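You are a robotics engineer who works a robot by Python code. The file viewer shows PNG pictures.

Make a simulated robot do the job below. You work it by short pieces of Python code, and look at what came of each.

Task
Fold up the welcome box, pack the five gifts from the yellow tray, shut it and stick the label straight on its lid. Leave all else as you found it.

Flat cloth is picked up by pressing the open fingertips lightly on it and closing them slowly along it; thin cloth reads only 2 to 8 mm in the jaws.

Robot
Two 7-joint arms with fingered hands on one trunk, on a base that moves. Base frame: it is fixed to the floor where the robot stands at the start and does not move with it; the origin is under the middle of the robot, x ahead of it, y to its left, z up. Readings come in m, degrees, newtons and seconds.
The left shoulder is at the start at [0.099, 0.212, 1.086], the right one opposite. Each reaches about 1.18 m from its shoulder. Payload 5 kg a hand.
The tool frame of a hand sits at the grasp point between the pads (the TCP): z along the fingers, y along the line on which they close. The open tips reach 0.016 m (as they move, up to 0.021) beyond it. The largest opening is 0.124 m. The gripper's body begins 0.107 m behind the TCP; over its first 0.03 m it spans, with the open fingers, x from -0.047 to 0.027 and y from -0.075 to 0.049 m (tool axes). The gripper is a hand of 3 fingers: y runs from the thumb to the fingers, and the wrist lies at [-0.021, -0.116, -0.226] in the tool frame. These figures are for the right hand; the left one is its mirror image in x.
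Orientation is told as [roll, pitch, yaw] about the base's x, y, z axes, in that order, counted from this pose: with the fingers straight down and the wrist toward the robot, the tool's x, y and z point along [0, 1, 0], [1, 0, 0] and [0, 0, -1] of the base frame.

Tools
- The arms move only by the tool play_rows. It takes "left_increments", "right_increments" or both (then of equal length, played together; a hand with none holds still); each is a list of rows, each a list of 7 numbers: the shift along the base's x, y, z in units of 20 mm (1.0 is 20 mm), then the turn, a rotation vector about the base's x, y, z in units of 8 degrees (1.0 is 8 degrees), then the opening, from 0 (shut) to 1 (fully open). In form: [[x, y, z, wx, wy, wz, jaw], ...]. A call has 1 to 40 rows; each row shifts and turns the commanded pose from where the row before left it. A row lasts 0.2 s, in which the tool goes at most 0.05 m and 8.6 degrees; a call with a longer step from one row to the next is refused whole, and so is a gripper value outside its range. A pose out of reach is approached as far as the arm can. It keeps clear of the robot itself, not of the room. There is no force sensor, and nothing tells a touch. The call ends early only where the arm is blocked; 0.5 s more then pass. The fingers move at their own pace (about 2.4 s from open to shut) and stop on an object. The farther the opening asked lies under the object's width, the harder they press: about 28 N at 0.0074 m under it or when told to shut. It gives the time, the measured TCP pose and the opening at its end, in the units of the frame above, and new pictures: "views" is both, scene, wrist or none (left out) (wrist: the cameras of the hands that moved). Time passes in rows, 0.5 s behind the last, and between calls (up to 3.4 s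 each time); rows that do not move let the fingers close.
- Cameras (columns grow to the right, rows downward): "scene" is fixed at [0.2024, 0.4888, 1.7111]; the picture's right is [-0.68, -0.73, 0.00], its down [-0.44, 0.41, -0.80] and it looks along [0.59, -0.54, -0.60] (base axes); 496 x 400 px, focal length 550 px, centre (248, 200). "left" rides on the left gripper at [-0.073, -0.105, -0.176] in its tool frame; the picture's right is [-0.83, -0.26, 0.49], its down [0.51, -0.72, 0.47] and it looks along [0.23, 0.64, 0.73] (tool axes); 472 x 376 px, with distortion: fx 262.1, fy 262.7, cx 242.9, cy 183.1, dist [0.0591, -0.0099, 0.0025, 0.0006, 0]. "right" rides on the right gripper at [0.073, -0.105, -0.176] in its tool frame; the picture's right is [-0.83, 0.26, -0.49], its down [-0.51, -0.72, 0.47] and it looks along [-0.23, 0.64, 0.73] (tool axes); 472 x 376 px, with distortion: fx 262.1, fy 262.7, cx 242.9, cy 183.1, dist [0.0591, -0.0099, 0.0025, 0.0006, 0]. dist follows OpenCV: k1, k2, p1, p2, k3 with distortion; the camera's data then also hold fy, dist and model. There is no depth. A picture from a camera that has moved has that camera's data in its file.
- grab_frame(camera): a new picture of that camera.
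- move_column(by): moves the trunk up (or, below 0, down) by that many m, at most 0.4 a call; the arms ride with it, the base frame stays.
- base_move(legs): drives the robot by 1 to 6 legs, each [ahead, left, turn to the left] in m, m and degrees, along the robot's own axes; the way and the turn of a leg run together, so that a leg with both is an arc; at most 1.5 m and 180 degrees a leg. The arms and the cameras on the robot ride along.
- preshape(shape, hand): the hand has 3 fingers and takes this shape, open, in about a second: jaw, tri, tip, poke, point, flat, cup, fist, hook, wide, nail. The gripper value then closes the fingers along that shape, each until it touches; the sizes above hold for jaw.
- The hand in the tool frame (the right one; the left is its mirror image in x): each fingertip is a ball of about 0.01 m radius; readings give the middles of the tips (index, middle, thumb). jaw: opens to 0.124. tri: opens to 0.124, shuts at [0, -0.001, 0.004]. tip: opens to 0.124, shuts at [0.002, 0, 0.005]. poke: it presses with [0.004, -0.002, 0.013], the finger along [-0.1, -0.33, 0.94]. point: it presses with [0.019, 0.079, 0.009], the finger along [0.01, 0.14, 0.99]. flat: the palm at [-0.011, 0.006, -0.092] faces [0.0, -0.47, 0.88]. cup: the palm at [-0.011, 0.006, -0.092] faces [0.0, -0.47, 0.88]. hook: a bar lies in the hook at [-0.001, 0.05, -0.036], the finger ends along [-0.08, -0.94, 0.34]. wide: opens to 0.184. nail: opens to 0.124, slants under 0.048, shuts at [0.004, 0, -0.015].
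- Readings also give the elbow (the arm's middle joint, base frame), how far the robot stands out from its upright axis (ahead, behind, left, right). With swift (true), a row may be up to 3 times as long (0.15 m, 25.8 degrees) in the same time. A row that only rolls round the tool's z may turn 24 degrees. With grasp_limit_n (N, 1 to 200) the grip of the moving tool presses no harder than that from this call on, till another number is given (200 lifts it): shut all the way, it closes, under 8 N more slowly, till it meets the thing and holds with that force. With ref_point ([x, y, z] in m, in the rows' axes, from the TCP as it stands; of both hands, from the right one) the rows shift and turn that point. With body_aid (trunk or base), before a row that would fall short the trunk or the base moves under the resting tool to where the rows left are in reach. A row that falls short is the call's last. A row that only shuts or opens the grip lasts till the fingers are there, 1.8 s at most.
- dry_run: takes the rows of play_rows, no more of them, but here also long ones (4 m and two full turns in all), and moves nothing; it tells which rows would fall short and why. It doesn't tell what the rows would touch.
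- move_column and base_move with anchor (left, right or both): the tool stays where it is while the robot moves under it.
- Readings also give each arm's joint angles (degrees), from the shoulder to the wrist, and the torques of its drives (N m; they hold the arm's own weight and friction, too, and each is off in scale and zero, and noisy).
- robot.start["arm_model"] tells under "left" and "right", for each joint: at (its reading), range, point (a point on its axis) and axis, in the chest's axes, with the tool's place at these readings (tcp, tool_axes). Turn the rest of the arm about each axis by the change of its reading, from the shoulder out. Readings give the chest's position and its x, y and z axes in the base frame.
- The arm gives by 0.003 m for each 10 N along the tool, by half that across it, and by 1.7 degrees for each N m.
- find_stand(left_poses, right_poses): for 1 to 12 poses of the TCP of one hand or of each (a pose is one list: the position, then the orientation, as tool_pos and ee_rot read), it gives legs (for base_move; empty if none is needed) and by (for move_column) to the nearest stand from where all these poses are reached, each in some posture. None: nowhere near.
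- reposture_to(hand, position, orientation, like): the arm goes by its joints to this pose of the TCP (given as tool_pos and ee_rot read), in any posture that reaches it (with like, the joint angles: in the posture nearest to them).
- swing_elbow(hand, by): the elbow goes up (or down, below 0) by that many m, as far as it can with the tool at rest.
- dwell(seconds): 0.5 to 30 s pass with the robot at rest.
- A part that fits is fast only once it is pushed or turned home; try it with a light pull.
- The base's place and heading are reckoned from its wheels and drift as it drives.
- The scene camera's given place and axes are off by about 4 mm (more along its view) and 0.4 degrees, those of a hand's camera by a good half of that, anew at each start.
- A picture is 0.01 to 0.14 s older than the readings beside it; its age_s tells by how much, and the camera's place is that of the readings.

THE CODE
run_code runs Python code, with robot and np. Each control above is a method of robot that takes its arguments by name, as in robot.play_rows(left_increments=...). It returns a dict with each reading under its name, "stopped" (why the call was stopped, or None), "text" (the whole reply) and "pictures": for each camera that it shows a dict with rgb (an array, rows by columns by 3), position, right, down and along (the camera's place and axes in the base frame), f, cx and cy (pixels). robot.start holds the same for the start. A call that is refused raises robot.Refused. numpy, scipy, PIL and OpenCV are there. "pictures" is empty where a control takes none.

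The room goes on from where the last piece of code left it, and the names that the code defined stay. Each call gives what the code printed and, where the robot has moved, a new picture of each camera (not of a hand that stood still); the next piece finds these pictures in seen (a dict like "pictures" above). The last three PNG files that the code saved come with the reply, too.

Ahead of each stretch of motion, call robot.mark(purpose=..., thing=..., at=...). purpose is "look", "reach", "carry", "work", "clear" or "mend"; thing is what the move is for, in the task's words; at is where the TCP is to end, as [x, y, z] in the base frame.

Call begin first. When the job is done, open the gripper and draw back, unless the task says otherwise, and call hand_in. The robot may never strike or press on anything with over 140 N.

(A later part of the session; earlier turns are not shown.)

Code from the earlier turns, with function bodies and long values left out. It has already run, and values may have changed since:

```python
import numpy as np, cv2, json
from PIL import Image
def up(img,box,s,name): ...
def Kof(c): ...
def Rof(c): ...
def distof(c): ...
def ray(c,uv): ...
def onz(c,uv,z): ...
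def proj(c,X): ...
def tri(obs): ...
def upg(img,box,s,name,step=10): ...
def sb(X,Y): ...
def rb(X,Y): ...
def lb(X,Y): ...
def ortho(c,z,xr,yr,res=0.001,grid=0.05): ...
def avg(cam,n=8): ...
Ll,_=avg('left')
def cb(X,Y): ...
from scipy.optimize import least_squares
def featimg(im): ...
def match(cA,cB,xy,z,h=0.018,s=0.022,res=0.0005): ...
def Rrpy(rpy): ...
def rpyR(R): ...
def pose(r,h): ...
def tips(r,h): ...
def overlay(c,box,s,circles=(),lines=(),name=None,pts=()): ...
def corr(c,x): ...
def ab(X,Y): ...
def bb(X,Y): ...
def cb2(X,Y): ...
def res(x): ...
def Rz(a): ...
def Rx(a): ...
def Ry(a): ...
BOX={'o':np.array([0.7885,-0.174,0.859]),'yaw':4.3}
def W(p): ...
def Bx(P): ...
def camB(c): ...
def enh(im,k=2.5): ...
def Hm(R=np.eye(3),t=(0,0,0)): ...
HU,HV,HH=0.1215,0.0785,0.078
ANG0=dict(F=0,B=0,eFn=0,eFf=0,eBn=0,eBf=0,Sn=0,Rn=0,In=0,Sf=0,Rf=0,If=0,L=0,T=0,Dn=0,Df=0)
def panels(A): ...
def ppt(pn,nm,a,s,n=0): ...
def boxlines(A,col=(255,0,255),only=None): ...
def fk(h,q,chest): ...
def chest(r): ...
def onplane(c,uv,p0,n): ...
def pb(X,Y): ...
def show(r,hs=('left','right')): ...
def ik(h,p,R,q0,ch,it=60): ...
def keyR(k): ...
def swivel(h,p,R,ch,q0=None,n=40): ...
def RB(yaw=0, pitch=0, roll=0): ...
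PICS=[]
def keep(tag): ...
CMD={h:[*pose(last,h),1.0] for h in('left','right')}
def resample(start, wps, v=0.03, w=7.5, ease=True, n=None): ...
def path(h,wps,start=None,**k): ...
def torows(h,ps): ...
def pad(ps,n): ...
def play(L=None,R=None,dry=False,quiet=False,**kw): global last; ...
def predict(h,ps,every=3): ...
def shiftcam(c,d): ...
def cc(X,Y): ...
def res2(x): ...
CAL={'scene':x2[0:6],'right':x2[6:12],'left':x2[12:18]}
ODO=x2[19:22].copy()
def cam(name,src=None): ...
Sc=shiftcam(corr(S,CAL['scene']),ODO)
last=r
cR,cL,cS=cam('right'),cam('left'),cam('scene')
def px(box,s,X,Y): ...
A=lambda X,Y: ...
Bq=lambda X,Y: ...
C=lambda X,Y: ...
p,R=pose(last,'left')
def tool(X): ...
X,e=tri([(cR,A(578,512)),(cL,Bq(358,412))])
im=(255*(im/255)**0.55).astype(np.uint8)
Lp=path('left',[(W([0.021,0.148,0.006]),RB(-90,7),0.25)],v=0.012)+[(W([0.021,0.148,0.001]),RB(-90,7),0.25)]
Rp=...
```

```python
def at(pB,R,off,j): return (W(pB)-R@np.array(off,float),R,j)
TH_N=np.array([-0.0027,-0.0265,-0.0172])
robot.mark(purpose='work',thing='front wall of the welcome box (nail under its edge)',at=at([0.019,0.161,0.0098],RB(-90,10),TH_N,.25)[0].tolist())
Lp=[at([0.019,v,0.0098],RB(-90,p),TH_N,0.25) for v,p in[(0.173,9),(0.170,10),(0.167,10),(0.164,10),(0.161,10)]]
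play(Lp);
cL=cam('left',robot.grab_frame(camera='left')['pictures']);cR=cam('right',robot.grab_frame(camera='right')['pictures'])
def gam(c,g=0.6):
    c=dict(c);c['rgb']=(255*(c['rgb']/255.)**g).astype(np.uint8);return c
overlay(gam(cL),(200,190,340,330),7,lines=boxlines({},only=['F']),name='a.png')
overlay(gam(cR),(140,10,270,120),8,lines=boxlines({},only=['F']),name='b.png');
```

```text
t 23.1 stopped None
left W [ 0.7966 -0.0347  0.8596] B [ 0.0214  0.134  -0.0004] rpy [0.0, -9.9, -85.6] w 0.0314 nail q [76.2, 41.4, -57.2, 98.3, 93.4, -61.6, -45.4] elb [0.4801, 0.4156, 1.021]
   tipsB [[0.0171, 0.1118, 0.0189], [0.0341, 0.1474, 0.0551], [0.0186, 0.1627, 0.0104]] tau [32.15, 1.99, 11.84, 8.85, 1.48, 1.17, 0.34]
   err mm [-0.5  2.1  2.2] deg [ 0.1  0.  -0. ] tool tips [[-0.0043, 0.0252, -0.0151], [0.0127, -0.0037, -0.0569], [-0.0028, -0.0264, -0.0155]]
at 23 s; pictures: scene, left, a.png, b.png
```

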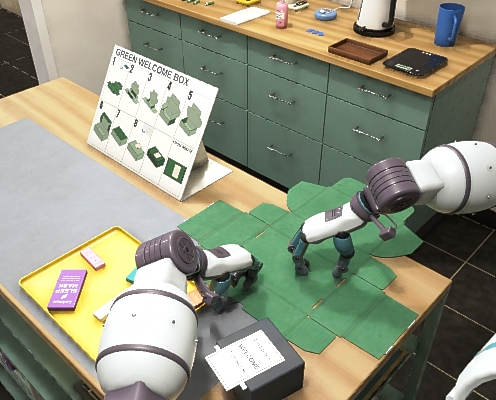

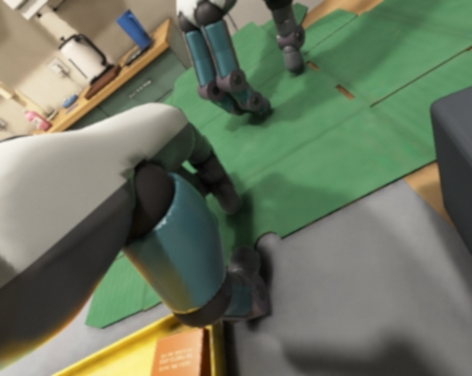

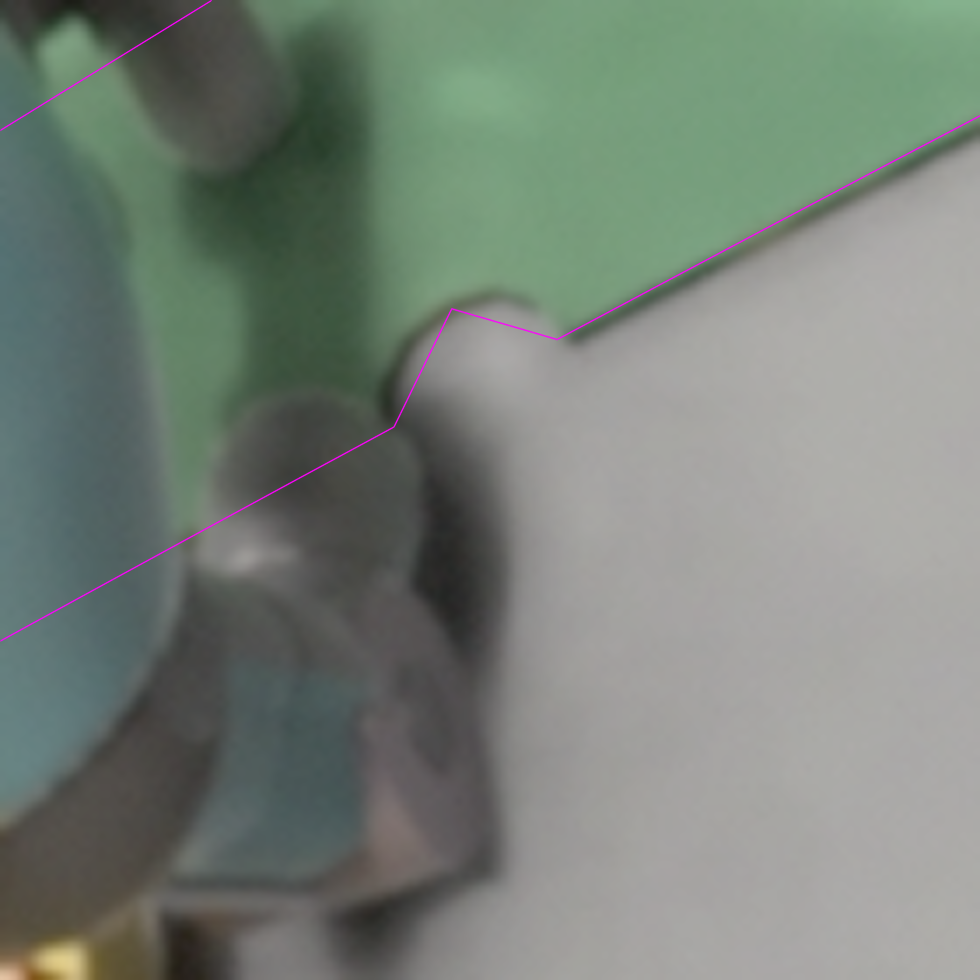

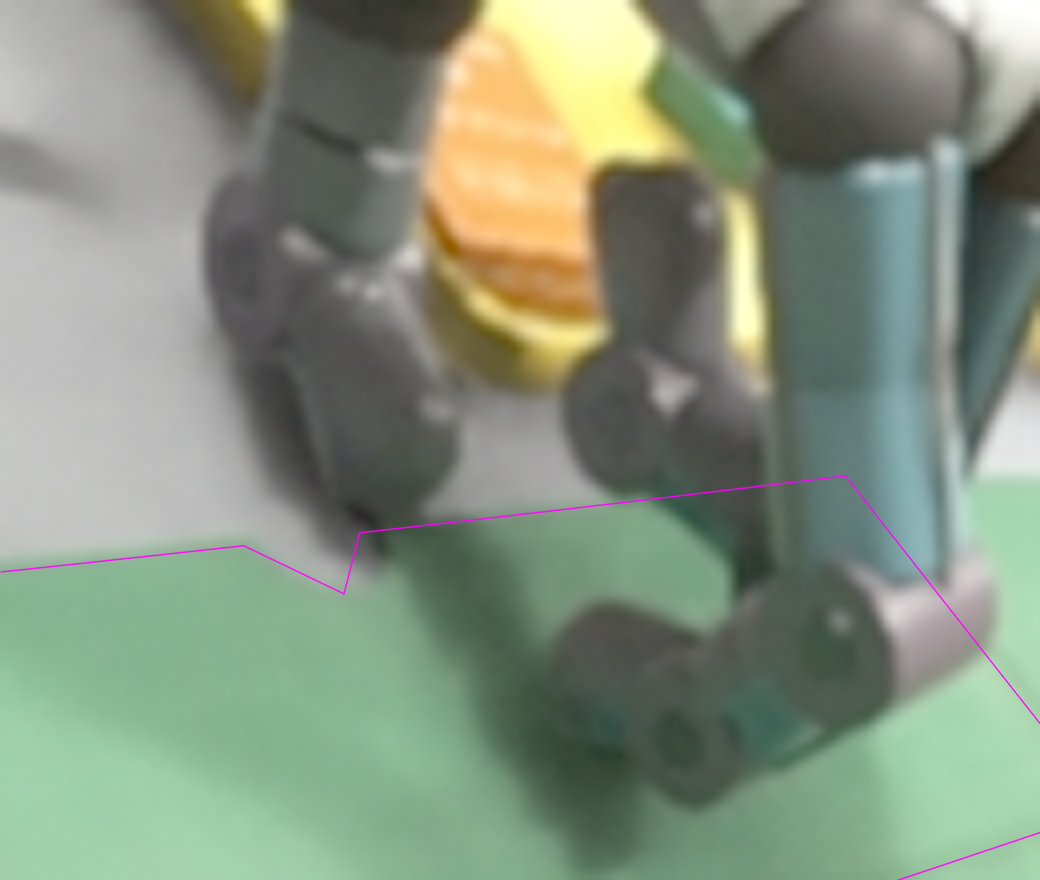

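```python
def arcF(th,rad,u=0.019): return [u,HV+rad*np.cos(np.radians(th)),0.001+rad*np.sin(np.radians(th))]
robot.mark(purpose='work',thing='front wall of the welcome box (fold up)',at=at(arcF(20,.0825),RB(-90,3),TH_N,.25)[0].tolist())
Lp=[at(arcF(t,0.0825),RB(-90,p),TH_N,0.25) for t,p in[(8,10),(11,9),(15,6),(20,3)]]
play(Lp);
def fresh(n): return cam(n,robot.grab_frame(camera=n)['pictures'])
cL,cR=fresh('left'),fresh('right')
overlay(gam(cL),(200,150,400,330),5,lines=boxlines({},only=['F']),name='a.png')
overlay(gam(cR),(110,0,290,130),6,lines=boxlines({},only=['F']),name='b.png');
```

```text
t 24.3 stopped None
left W [ 0.7964 -0.0406  0.8714] B [0.0207 0.1281 0.0114] rpy [0.1, -3.2, -85.5] w 0.0313 nail q [80.4, 39.9, -60.1, 99.1, 88.4, -66.1, -38.8] elb [0.5042, 0.4034, 1.0421]
   tipsB [[0.0164, 0.1038, 0.0279], [0.0333, 0.135, 0.0681], [0.0172, 0.1549, 0.0262]] tau [37.05, 2.87, 15.16, 7.54, 1.0, 0.9, 0.24]
   err mm [-0.9 -0.6 -2. ] deg [-0.2 -0.1  0.1] tool tips [[-0.0043, 0.0252, -0.0151], [0.0127, -0.0037, -0.0569], [-0.0035, -0.0259, -0.0162]]
at 24 s; pictures: scene, left, a.png, b.png
```

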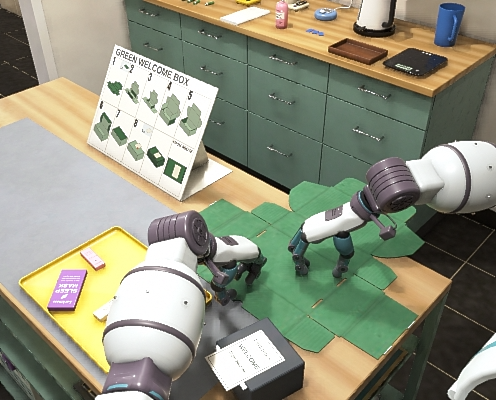

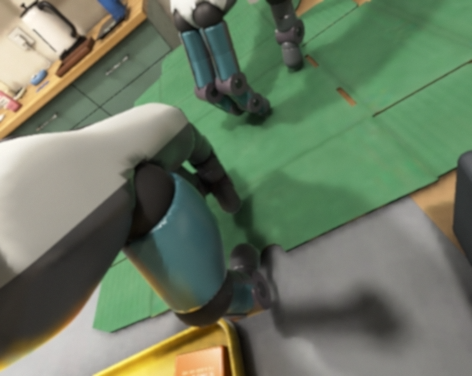

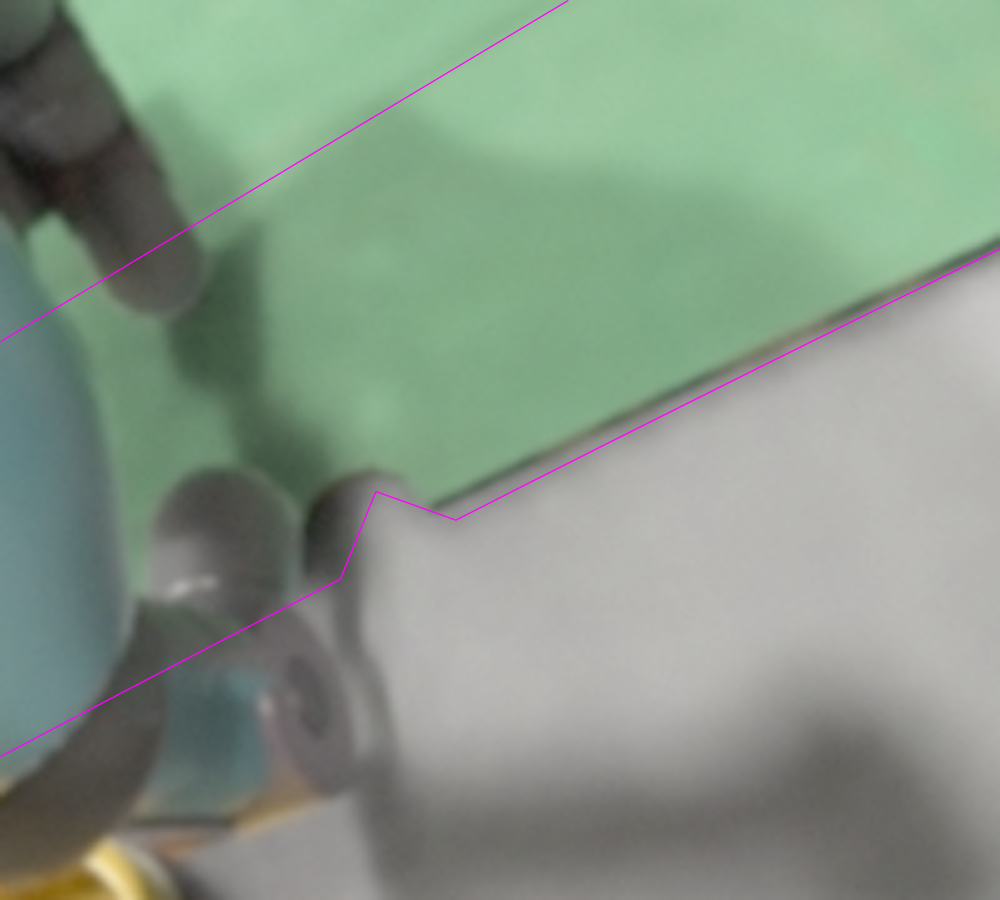

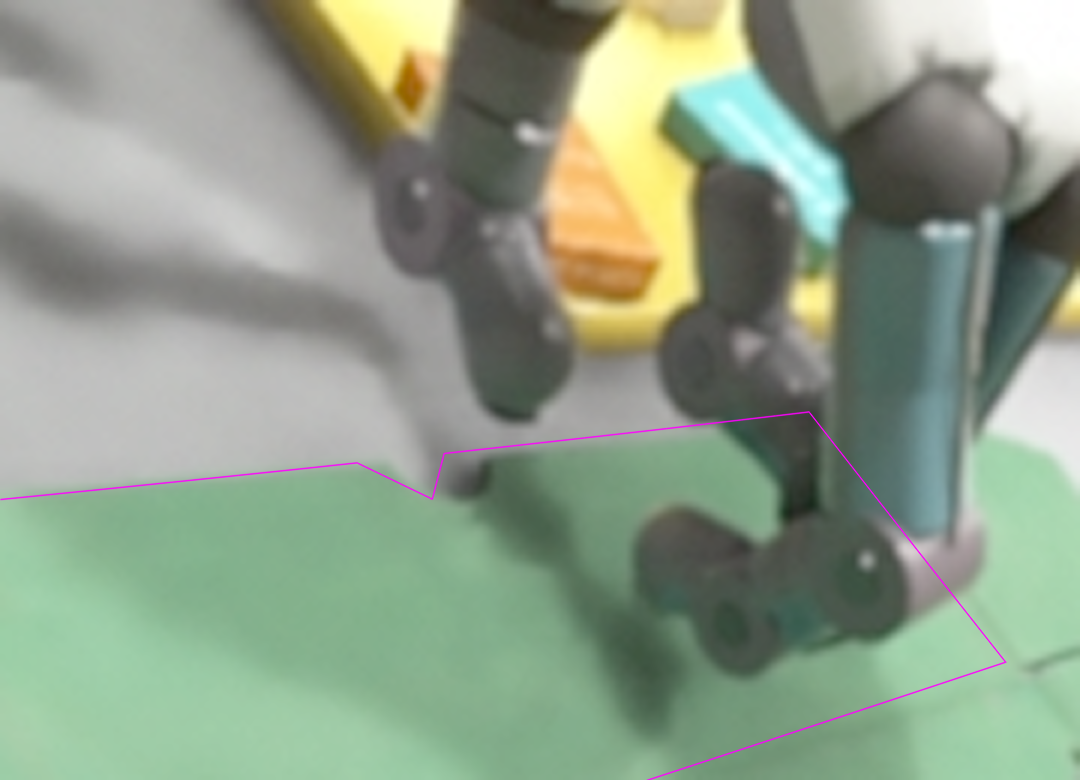

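```python
keep('try1')
T_=0.002
def handcaps(h,p,R,tp):
    # crude capsules (A,B,radius,name) in base frame; tp = fingertips in the tool frame
    sx=1 if h=='right' else -1;caps=[]
    def P(x,y,z): return np.array([sx*x,y,z])
    caps.append((P(-.021,-.116,-.226),P(-.021,-.117,-.227),.066,'wrist'))
    caps.append((P(-.021,-.09,-.192),P(-.021,-.07,-.165),.033,'flange'))
    for x in(-.02,.012): caps.append((P(x*0.8-.004,-.05,-.14),P(x,.035,-.098),.018,'palm'))
    caps.append((P(.073,-.105,-.176),P(.078,-.115,-.187),.019,'cam'));caps.append((P(.073,-.11,-.18),P(0,-.085,-.185),.007,'camarm'))
    tp=np.array(tp,float)
    def chain(base,tip,l1,l2,l3,out,rr,nm,k):
        d=tip-base;D=np.linalg.norm(d);e=d/D;n=np.array([0,e[2],-e[1]])*out;n/=np.linalg.norm(n)
        best=None
        for a in np.linspace(0,1.7,60):
            z=l1+l2*np.exp(-1j*a)+l3*np.exp(-1j*a*(1+k))
            if abs(z)<=D: break
        rot=np.conj(z)/abs(z)*D/abs(z);js=[l1*rot,(l1+l2*np.exp(-1j*a))*rot]
        J=[base]+[base+e*j.real+n*j.imag for j in js]+[tip]
        for i in range(3): caps.append((J[i],J[i+1],rr[i],nm+str(i)))
    chain(P(.012,.043,-.095),tp[0],.056,.031,.02,1,(.012,.011,.010),'idx',0.8)
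    chain(P(-.016,.048,-.095),tp[1],.057,.035,.021,1,(.012,.011,.010),'mid',0.8)
    chain(P(0,-.03,-.111),tp[2],.062,.035,.027,-1,(.019,.013,.0105),'thb',2.0)
    return [(p+R@a,p+R@b,r,nm) for a,b,r,nm in caps]
def robotcaps(r):
    caps=[]
    for h in('left','right'):
        p,R=pose(r,h);caps+=handcaps(h,p,R,r[h+'_fingertips'])
        pts=fk(h,r[h+'_joint angles'],chest(r))[2]
        caps.append((pts[3],pts[5],.06,'fore'));caps.append((pts[2],pts[3],.07,'upper'))
    return caps
def segdist(P,Q,A,B):
    # distances between segments P-Q (n) and A-B
    d1=Q-P;d2=B-A;r=P-A;a=(d1*d1).sum(-1)+1e-12;e=(d2*d2).sum(-1)+1e-12;f=(r*d2).sum(-1);c=(d1*r).sum(-1);b=(d1*d2).sum(-1)
    s=np.clip((b*f-c*e)/(a*e-b*b+1e-18),0,1);t=np.clip((b*s+f)/e,0,1);s=np.clip((b*t-c)/a,0,1)
    return np.linalg.norm(P+d1*s[...,None]-A-d2*t[...,None],axis=-1)
def occluded(c,X,caps,m=0.004):
    o=np.array(c['position']);occ=np.zeros(len(X),bool);P=o+(X-o)*0.15
    for a,b,r,nm in caps: occ|=segdist(P,X,a,b)<r+m
    return occ
def green(im):
    f=im.astype(np.float32);return np.minimum(f[...,1]-f[...,0],1.6*(f[...,1]-f[...,2]))/(f[...,1]+30)
SLOTS=[[(u-.002,v-.0165),(u-.002,v+.0165),(u+.002,v+.0165),(u+.002,v-.0165)] for u in(-.116,.116) for v in(-.0415,.0415)]
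def edgesamples(only=None,step=0.006):
    out=[]
    pn=panels({})
    for nm,(M,poly) in pn.items():
        if only and nm not in only: continue
        for pl in ([poly]+(SLOTS if nm=='base' else [])):
            pl=np.array(pl,float);ar=np.sum(pl[:,0]*np.roll(pl[:,1],-1)-pl[:,1]*np.roll(pl[:,0],-1));hole=pl is not None and len(pl)==4 and abs(ar)<0.001 and nm=='base'
            for i in range(len(pl)):
                a,b=pl[i],pl[(i+1)%len(pl)];Ln=np.linalg.norm(b-a)
                if nm=='F' and Ln<0.02: continue
                t=(b-a)/Ln;n=np.array([t[1],-t[0]])*np.sign(ar)*(-1 if hole else 1);k=max(int(Ln/step),1)
                for s in (np.arange(k)+.5)/k: out.append((nm,a+(b-a)*s,t,n))
    return out
ANG=dict(ANG0)
def fitbox(cams,free,only=None,search=(8,5,3,3),r=None,apply=True,verbose=True,prior=None):
    caps=robotcaps(r or last);E=edgesamples(only);names=sorted({e[0] for e in E})
    idx={n:np.array([i for i,e in enumerate(E) if e[0]==n]) for n in names}
    Pl=np.array([e[1] for e in E]);Tl=np.array([e[2] for e in E]);Nl=np.array([e[3] for e in E])
    o0,y0=BOX['o'].copy(),BOX['yaw']
    def unpack(x):
        d=dict(zip(free,x));A={k:ANG[k]+d.get(k,0) for k in ANG}
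        return o0+np.array([d.get('x',0),d.get('y',0),d.get('z',0)])/1000,y0+d.get('yaw',0),A
    def geo(x,c):
        o,yaw,A=unpack(x);pn=panels(A);G=Hm(Rz(yaw),o);X=np.zeros((len(E),3));Tn=X.copy();Nn=X.copy()
        for n in names:
            M=G@pn[n][0];i=idx[n];q=Pl[i]@M[:3,:2].T+M[:3,3];sg=np.sign((np.array(c['position'])-q)@M[:3,2])
            X[i]=q+np.outer(sg,M[:3,2])*T_/2;Tn[i]=Tl[i]@M[:3,:2].T;Nn[i]=Nl[i]@M[:3,:2].T
        return X,Tn,Nn
    x=np.zeros(len(free));G=[green(c['rgb']) for c in cams]
    for sr in search:
        M=[]
        for c,g in zip(cams,G):
            X,Tn,Nn=geo(x,c);Y=(X-np.array(c['position']))@Rof(c).T;uv=proj(c,X);Hh,Ww=g.shape
            ok=(Y[:,2]>0.03)&((Y[:,0]**2+Y[:,1]**2)<2.5*Y[:,2]**2)&(uv[:,0]>sr+3)&(uv[:,0]<Ww-sr-4)&(uv[:,1]>sr+3)&(uv[:,1]<Hh-sr-4)&~occluded(c,X,caps)
            t=proj(c,X+Tn*1e-3)-uv;t/=np.linalg.norm(t,axis=1)[:,None]+1e-9;n=np.c_[t[:,1],-t[:,0]];n*=np.sign((n*(proj(c,X+Nn*1e-3)-uv)).sum(1))[:,None]
            s=np.arange(-sr-2,sr+2.01,0.25);Q=uv[:,None,:]+s[None,:,None]*n[:,None,:]
            pr=np.mean([cv2.remap(g,(Q[...,0]+k*t[:,None,0]).astype(np.float32),(Q[...,1]+k*t[:,None,1]).astype(np.float32),cv2.INTER_LINEAR) for k in(-1,0,1)],0)
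            d=pr[:,:-8]-pr[:,8:];j=d[:,4:-4].argmax(1)+4;ii=np.arange(len(E));off=s[j+4]
            ok&=(d[ii,j]>0.07)&(pr[ii,np.maximum(j-3,0)]>0.13)&(abs(off)<sr-.1)
            M.append((ok,uv+n*off[:,None],n))
        def rs(x): return np.concatenate([((proj(c,geo(x,c)[0])-m[1])*m[2]).sum(1)[m[0]] for c,m in zip(cams,M)]+[x*0.02])
        sol=least_squares(rs,x,loss='soft_l1',f_scale=0.7,diff_step=None,x_scale=1.0,max_nfev=15);x=sol.x
    o,yaw,A=unpack(x)
    if verbose:
        sd=np.sqrt(np.diag(np.linalg.inv(sol.jac.T@sol.jac)))
        print('fit',{k:(round(float(A[k] if k in A else v),1),round(float(s_),1)) for k,v,s_ in zip(free,x,sd)},'n',[int(m[0].sum()) for m in M],'med',np.median(abs(rs(x))).round(2))
    if apply: BOX['o'],BOX['yaw']=o,yaw;ANG.update(A)
    return o,yaw,A
cS=fresh('scene')
for cs in([cS],[cR],[cL]): fitbox(cs,['x','y','yaw'],only=['base','Sn','In','Sf','If','eBn','eBf','L','T','Dn','Df'],apply=False)
fitbox([cS,cR,cL],['x','y','yaw','F']);print(BOX)
overlay(gam(cL),(80,0,472,330),2.5,lines=boxlines(ANG),name='a.png')
overlay(gam(cR),(0,0,330,376),2.5,lines=boxlines(ANG),name='b.png');
```

```text
fit {'x': (0.7, 0.3), 'y': (-3.6, 0.4), 'yaw': (-1.1, 0.1)} n [265] med 0.49
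fit {'x': (0.6, 0.2), 'y': (-3.7, 0.7), 'yaw': (-1.4, 0.3)} n [28] med 0.24
fit {'x': (-0.3, 0.2), 'y': (-2.8, 1.2), 'yaw': (-1.6, 0.2)} n [39] med 0.18
fit {'x': (0.5, 0.1), 'y': (-2.5, 0.1), 'yaw': (-1.2, 0.1), 'F': (0.8, 0.2)} n [312, 70, 86] med 0.49
{'o': array([ 0.78618342, -0.17249253,  0.85995758]), 'yaw': np.float64(3.2055321241284265)}
at 24 s; pictures: a.png, b.png
```

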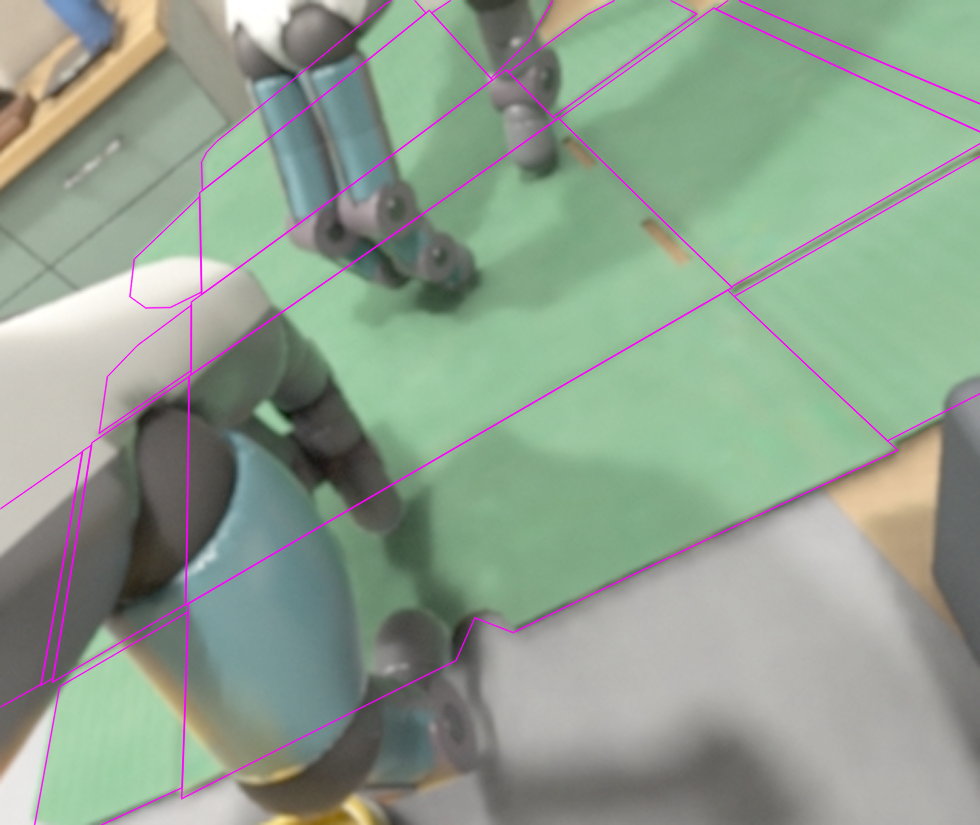

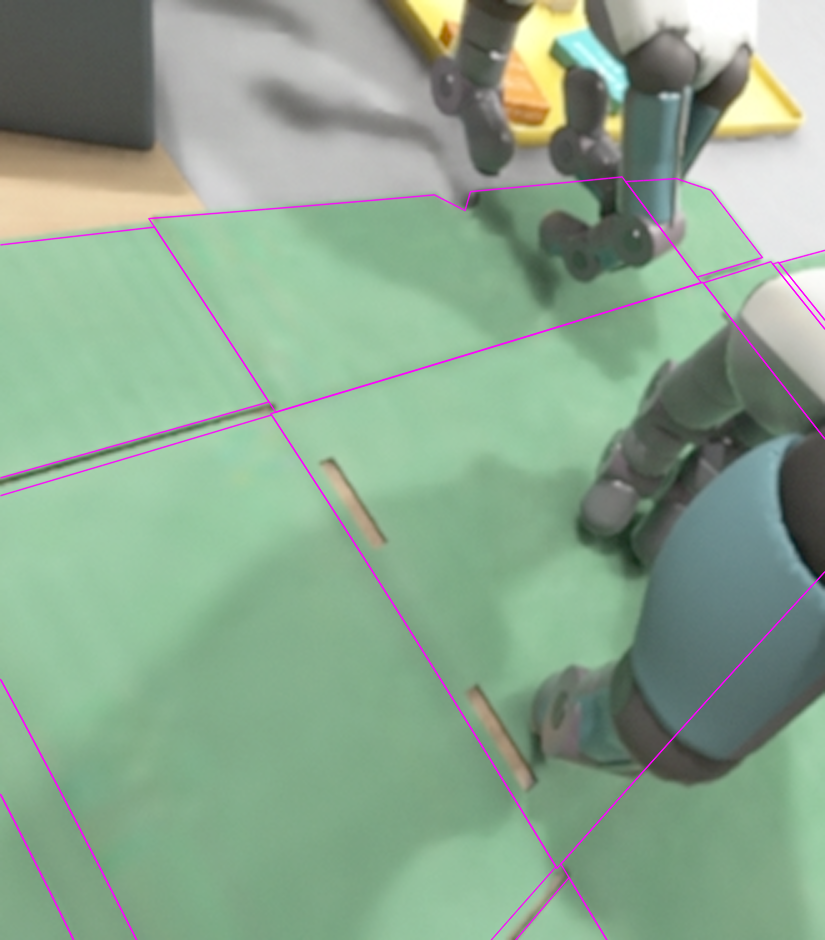

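```python
robot.mark(purpose='mend',thing='front wall of the welcome box (nail under its edge)',at=at([0.02,0.161,0.0105],RB(-90,14),TH_N,.25)[0].tolist())
Lp=[at([0.02,v,w],RB(-90,p),TH_N,0.25) for v,w,p in[(0.165,0.024,7),(0.171,0.017,12),(0.172,0.0115,14),(0.169,0.0105,14),(0.166,0.0105,14),(0.163,0.0105,14),(0.1605,0.0105,14)]]
play(Lp);
cL,cR,cS=fresh('left'),fresh('right'),fresh('scene')
fitbox([cS,cR,cL],['x','y','yaw','F']);print(Bx(tips(last,'left')))
up(gam(cL)['rgb'],(200,190,340,330),7,'a.png');up(gam(cR)['rgb'],(140,10,270,120),8,'b.png')
```

```text
t 26.0 stopped None
left W [ 0.802  -0.0377  0.8624] B [0.0233 0.1337 0.0024] rpy [-0.1, -13.9, -86.7] w 0.0315 nail q [75.3, 40.9, -55.8, 96.3, 97.6, -60.8, -50.1] elb [0.4766, 0.4142, 1.0159]
   tipsB [[0.0191, 0.1129, 0.0232], [0.0361, 0.151, 0.0568], [0.0215, 0.1633, 0.0114]] tau [33.47, 0.78, 11.91, 8.92, 1.7, 1.02, 0.31]
   err mm [0.5 3.1 2.2] deg [0.1 0.1 0.1] tool tips [[-0.0043, 0.0252, -0.0151], [0.0127, -0.0037, -0.0569], [-0.0018, -0.0266, -0.0158]]
fit {'x': (0.6, 0.1), 'y': (-0.9, 0.2), 'yaw': (-0.6, 0.1), 'F': (-0.4, 0.2)} n [343, 74, 142] med 0.5
[[0.01730079 0.1139963  0.02316125]
 [0.03390833 0.15228961 0.05676574]
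 [0.01918706 0.16447325 0.0113927 ]]
at 26 s; pictures: scene, left, a.png, b.png
```

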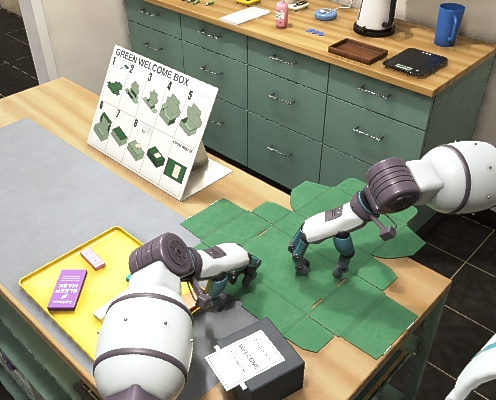

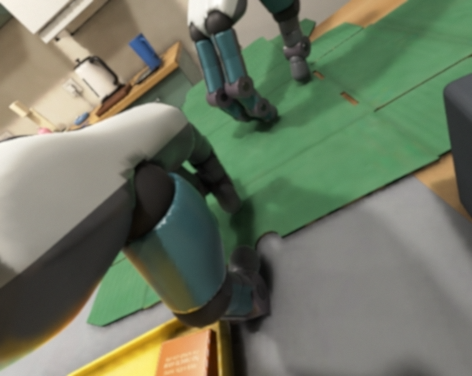

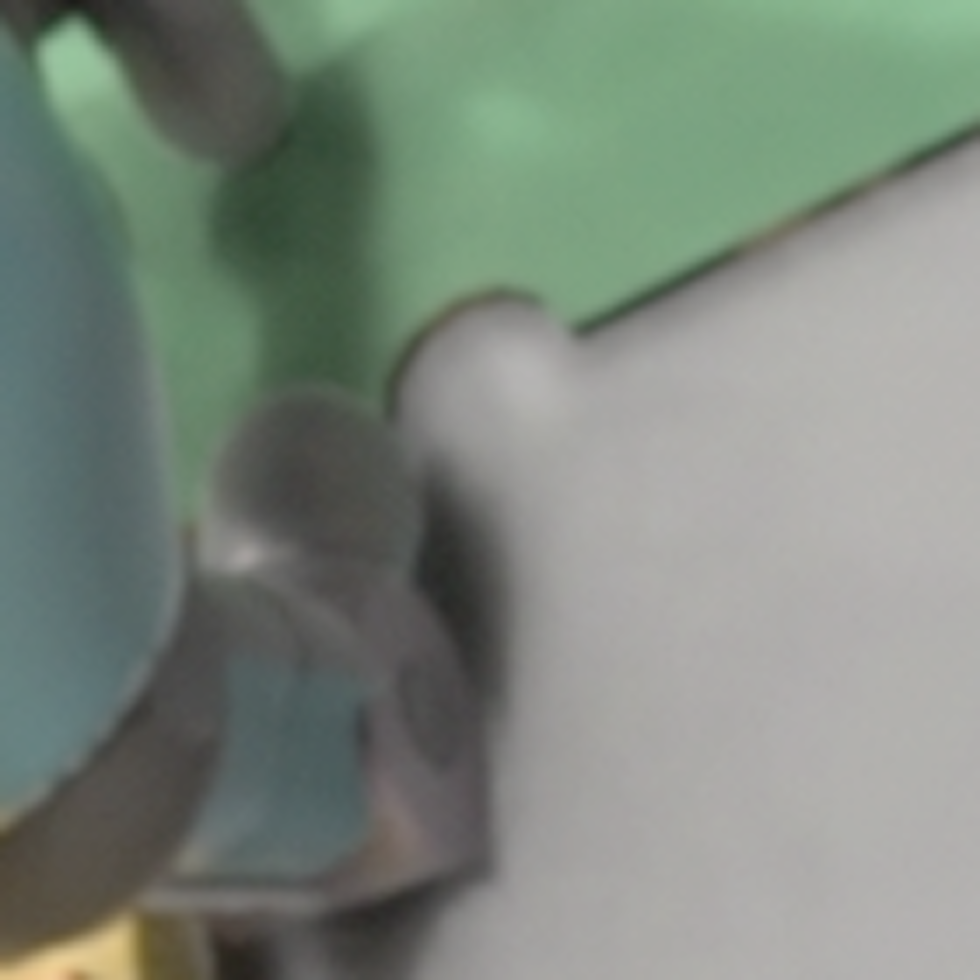

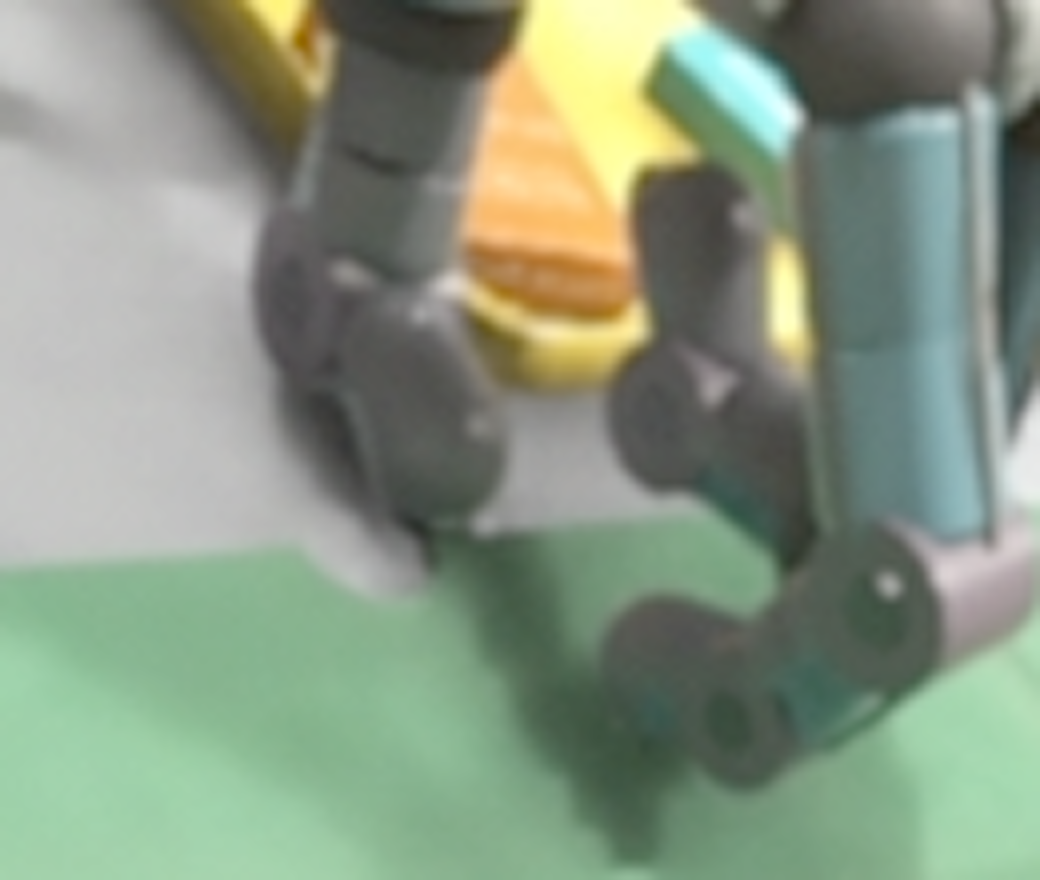

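```python
def nailF(th,od,u=0.019):
    a=arcF(th,0.0775-od,u);return [a[0],a[1]+0.0085,a[2]+0.0105]
Lp=[tuple(CMD['left'])]+[at(nailF(t,od),RB(-90,14),TH_N,0.25) for t,od in[(3,.0035),(13,.005),(26,.0065),(39,.0075),(50,.008)]]
Rp=[(CMD['right'][0]+[0,0,-0.003],CMD['right'][1],0.4)]
robot.mark(purpose='work',thing='front wall of the welcome box (fold up)',at=Lp[-1][0].tolist())
play(Lp,Rp);
```

```text
t 28.4 stopped None
left W [ 0.8017 -0.0713  0.9127] B [0.0195 0.1013 0.0527] rpy [-0.1, -13.8, -87.4] w 0.031 nail q [79.3, 38.9, -56.2, 98.3, 96.7, -62.4, -44.2] elb [0.5035, 0.4009, 1.0308]
   tipsB [[0.0152, 0.0805, 0.0734], [0.0323, 0.1185, 0.1071], [0.0164, 0.1304, 0.0635]] tau [37.37, 2.8, 15.11, 7.18, 1.21, 1.0, 0.2]
right W [ 0.718  -0.2055  0.8799] B [-0.0702 -0.0289  0.0199] rpy [-0.2, -0.1, 34.5] w 0.0498 jaw q [76.8, 55.1, -64.8, 126.3, 47.8, -64.2, 34.2] elb [0.424, -0.6734, 1.0709]
   tipsB [[-0.0466, -0.0033, 0.0166], [-0.0335, -0.0237, 0.0149], [-0.0996, -0.0469, 0.0165]] tau [19.45, 11.25, 6.73, 2.9, 0.52, 0.21, 0.46]
   err mm [-2.2 -0.6 -1.7] deg [ 0.2  0.1 -0. ] tool tips [[-0.0043, 0.0252, -0.0151], [0.0127, -0.0037, -0.0569], [-0.0031, -0.0257, -0.0174]]
   err mm [-0.2 -0.2  7.9] deg [-0.7  0.6  0.1] tool tips [[0.0093, 0.0336, 0.0034], [-0.0149, 0.0339, 0.0052], [0.0003, -0.0344, 0.0034]]
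at 28 s; pictures: scene, left
```

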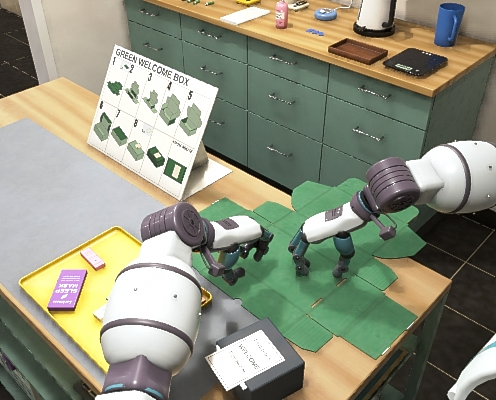

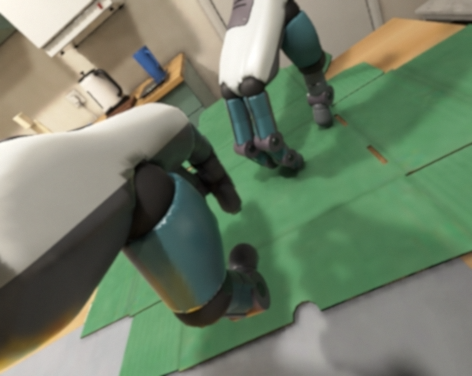

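```python
cL,cR,cS=fresh('left'),fresh('right'),fresh('scene')
fitbox([cS,cR,cL],['x','y','yaw','F']);print(BOX,Bx(tips(last,'right')))
overlay(gam(cL),(80,0,472,376),2.5,lines=boxlines(ANG),name='a.png')
overlay(gam(cR),(0,0,330,376),2.5,lines=boxlines(ANG),name='b.png');up(cS['rgb'],(165,165,440,400),4,'c.png')
```

```text
fit {'x': (0.1, 0.1), 'y': (-2.2, 0.1), 'yaw': (-0.8, 0.1), 'F': (0.6, 0.1)} n [308, 76, 135] med 0.5
{'o': array([ 0.78690091, -0.17561131,  0.85995758]), 'yaw': np.float64(1.8345338849471315)} [[-0.04654481 -0.00171035  0.01656862]
 [-0.03322489 -0.02192442  0.01485364]
 [-0.09893207 -0.04598865  0.01648136]]
at 28 s; pictures: a.png, b.png, c.png
```

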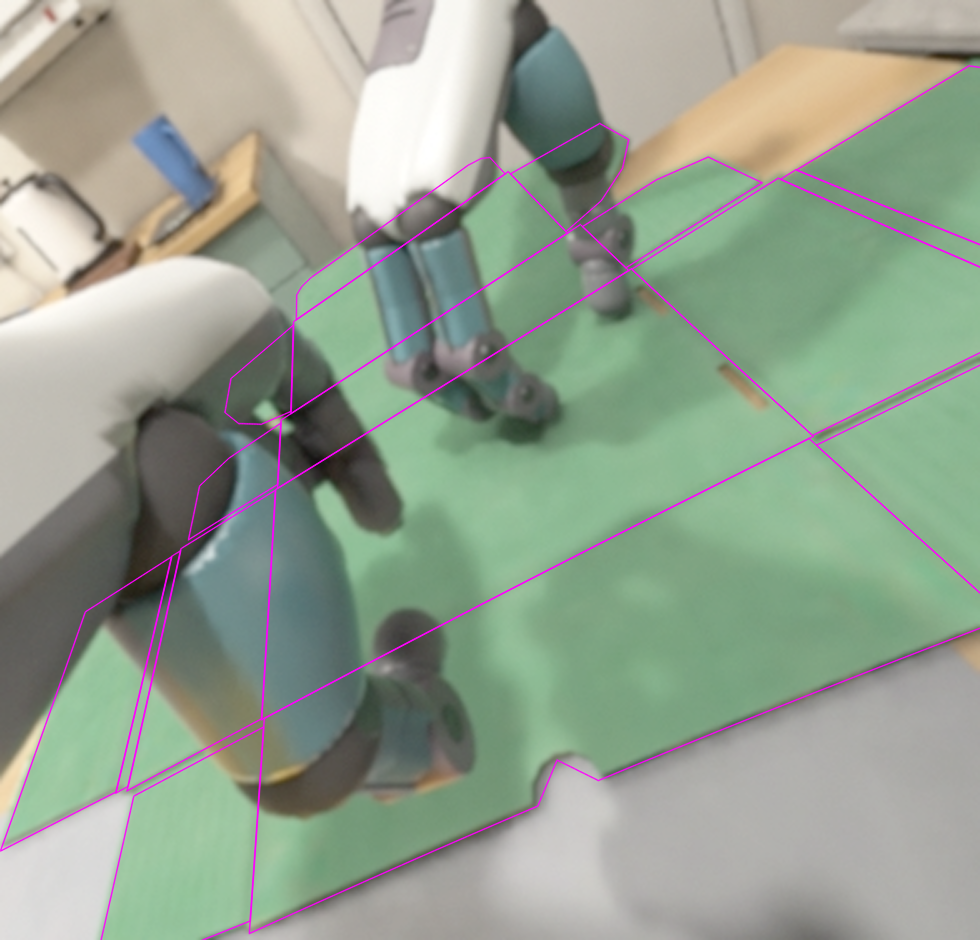

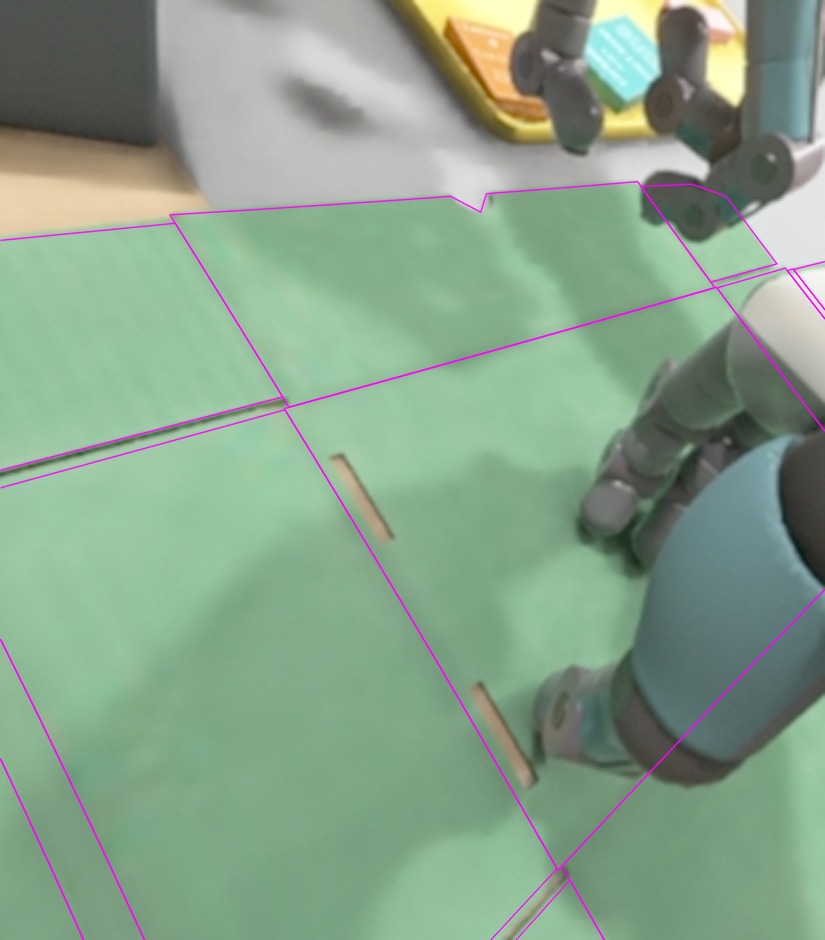

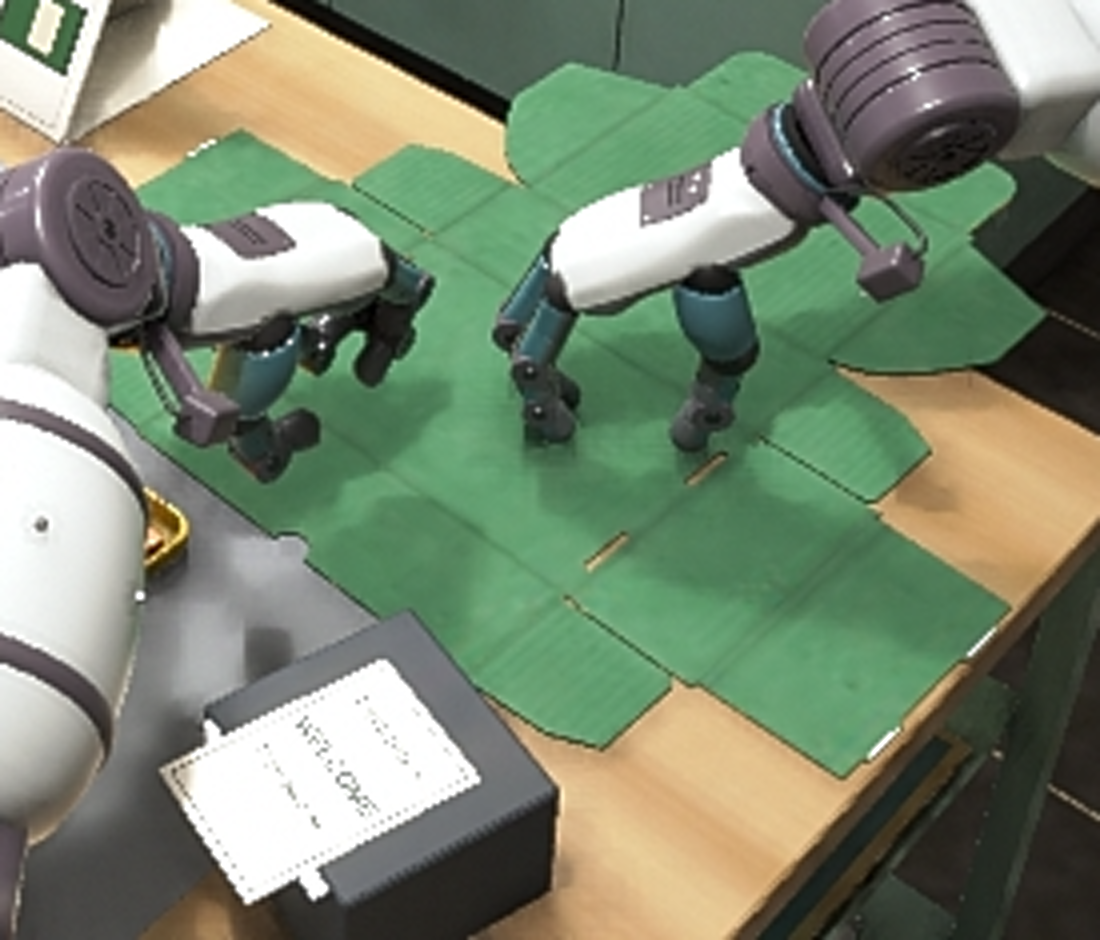

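```python
TB={'o':np.array([0.78566,-0.16996,0.86]),'yaw':4.445}
def WT(p): return TB['o']+np.array(p,float)@Rz(TB['yaw']).T
def Tx(P): return (np.array(P,float)-TB['o'])@Rz(TB['yaw'])
def camT(c):
    c=dict(c);c['position']=Tx(c['position'])
    for k in('right','down','along'): c[k]=np.array(c[k])@Rz(TB['yaw'])
    return c
Image.fromarray(ortho(camT(Sc),0.0,(-0.36,0.0),(-0.27,0.33),0.0005,0.05)).save('a.png')
hv=PICS[0][1];c1=cam('right',hv)
X,e=tri([(Sc,pb(655,66)),(c1,rb(171,192))]);print('dispenser top corner',Tx(X).round(4),e)
X,e=tri([(Sc,pb(597,174)),(c1,rb(57,102))]);print('label corner',Tx(X).round(4),e)
print('bottom',Tx(onz(c1,rb(175,350),0.86)).round(4))
Image.fromarray(ortho(camT(Sc),0.07,(-0.3,0.0),(0.1,0.42),0.0004,0.05)).save('b.png')
Image.fromarray(ortho(camT(shiftcam(corr(Ll,CAL['left']),ODO)),0.015,(0,0.45),(0.1,0.5),0.0005,0.05)).save('c.png')
```

```text
dispenser top corner [-0.1027  0.1846  0.0739] [0.0007916177635086796, 0.0007916177635087152]
label corner [-0.115   0.2155  0.0769] [2.7927169440233934e-05, 2.792716944021624e-05]
bottom [-0.1006  0.1885  0.    ]
at 28 s; pictures: a.png, b.png, c.png
```

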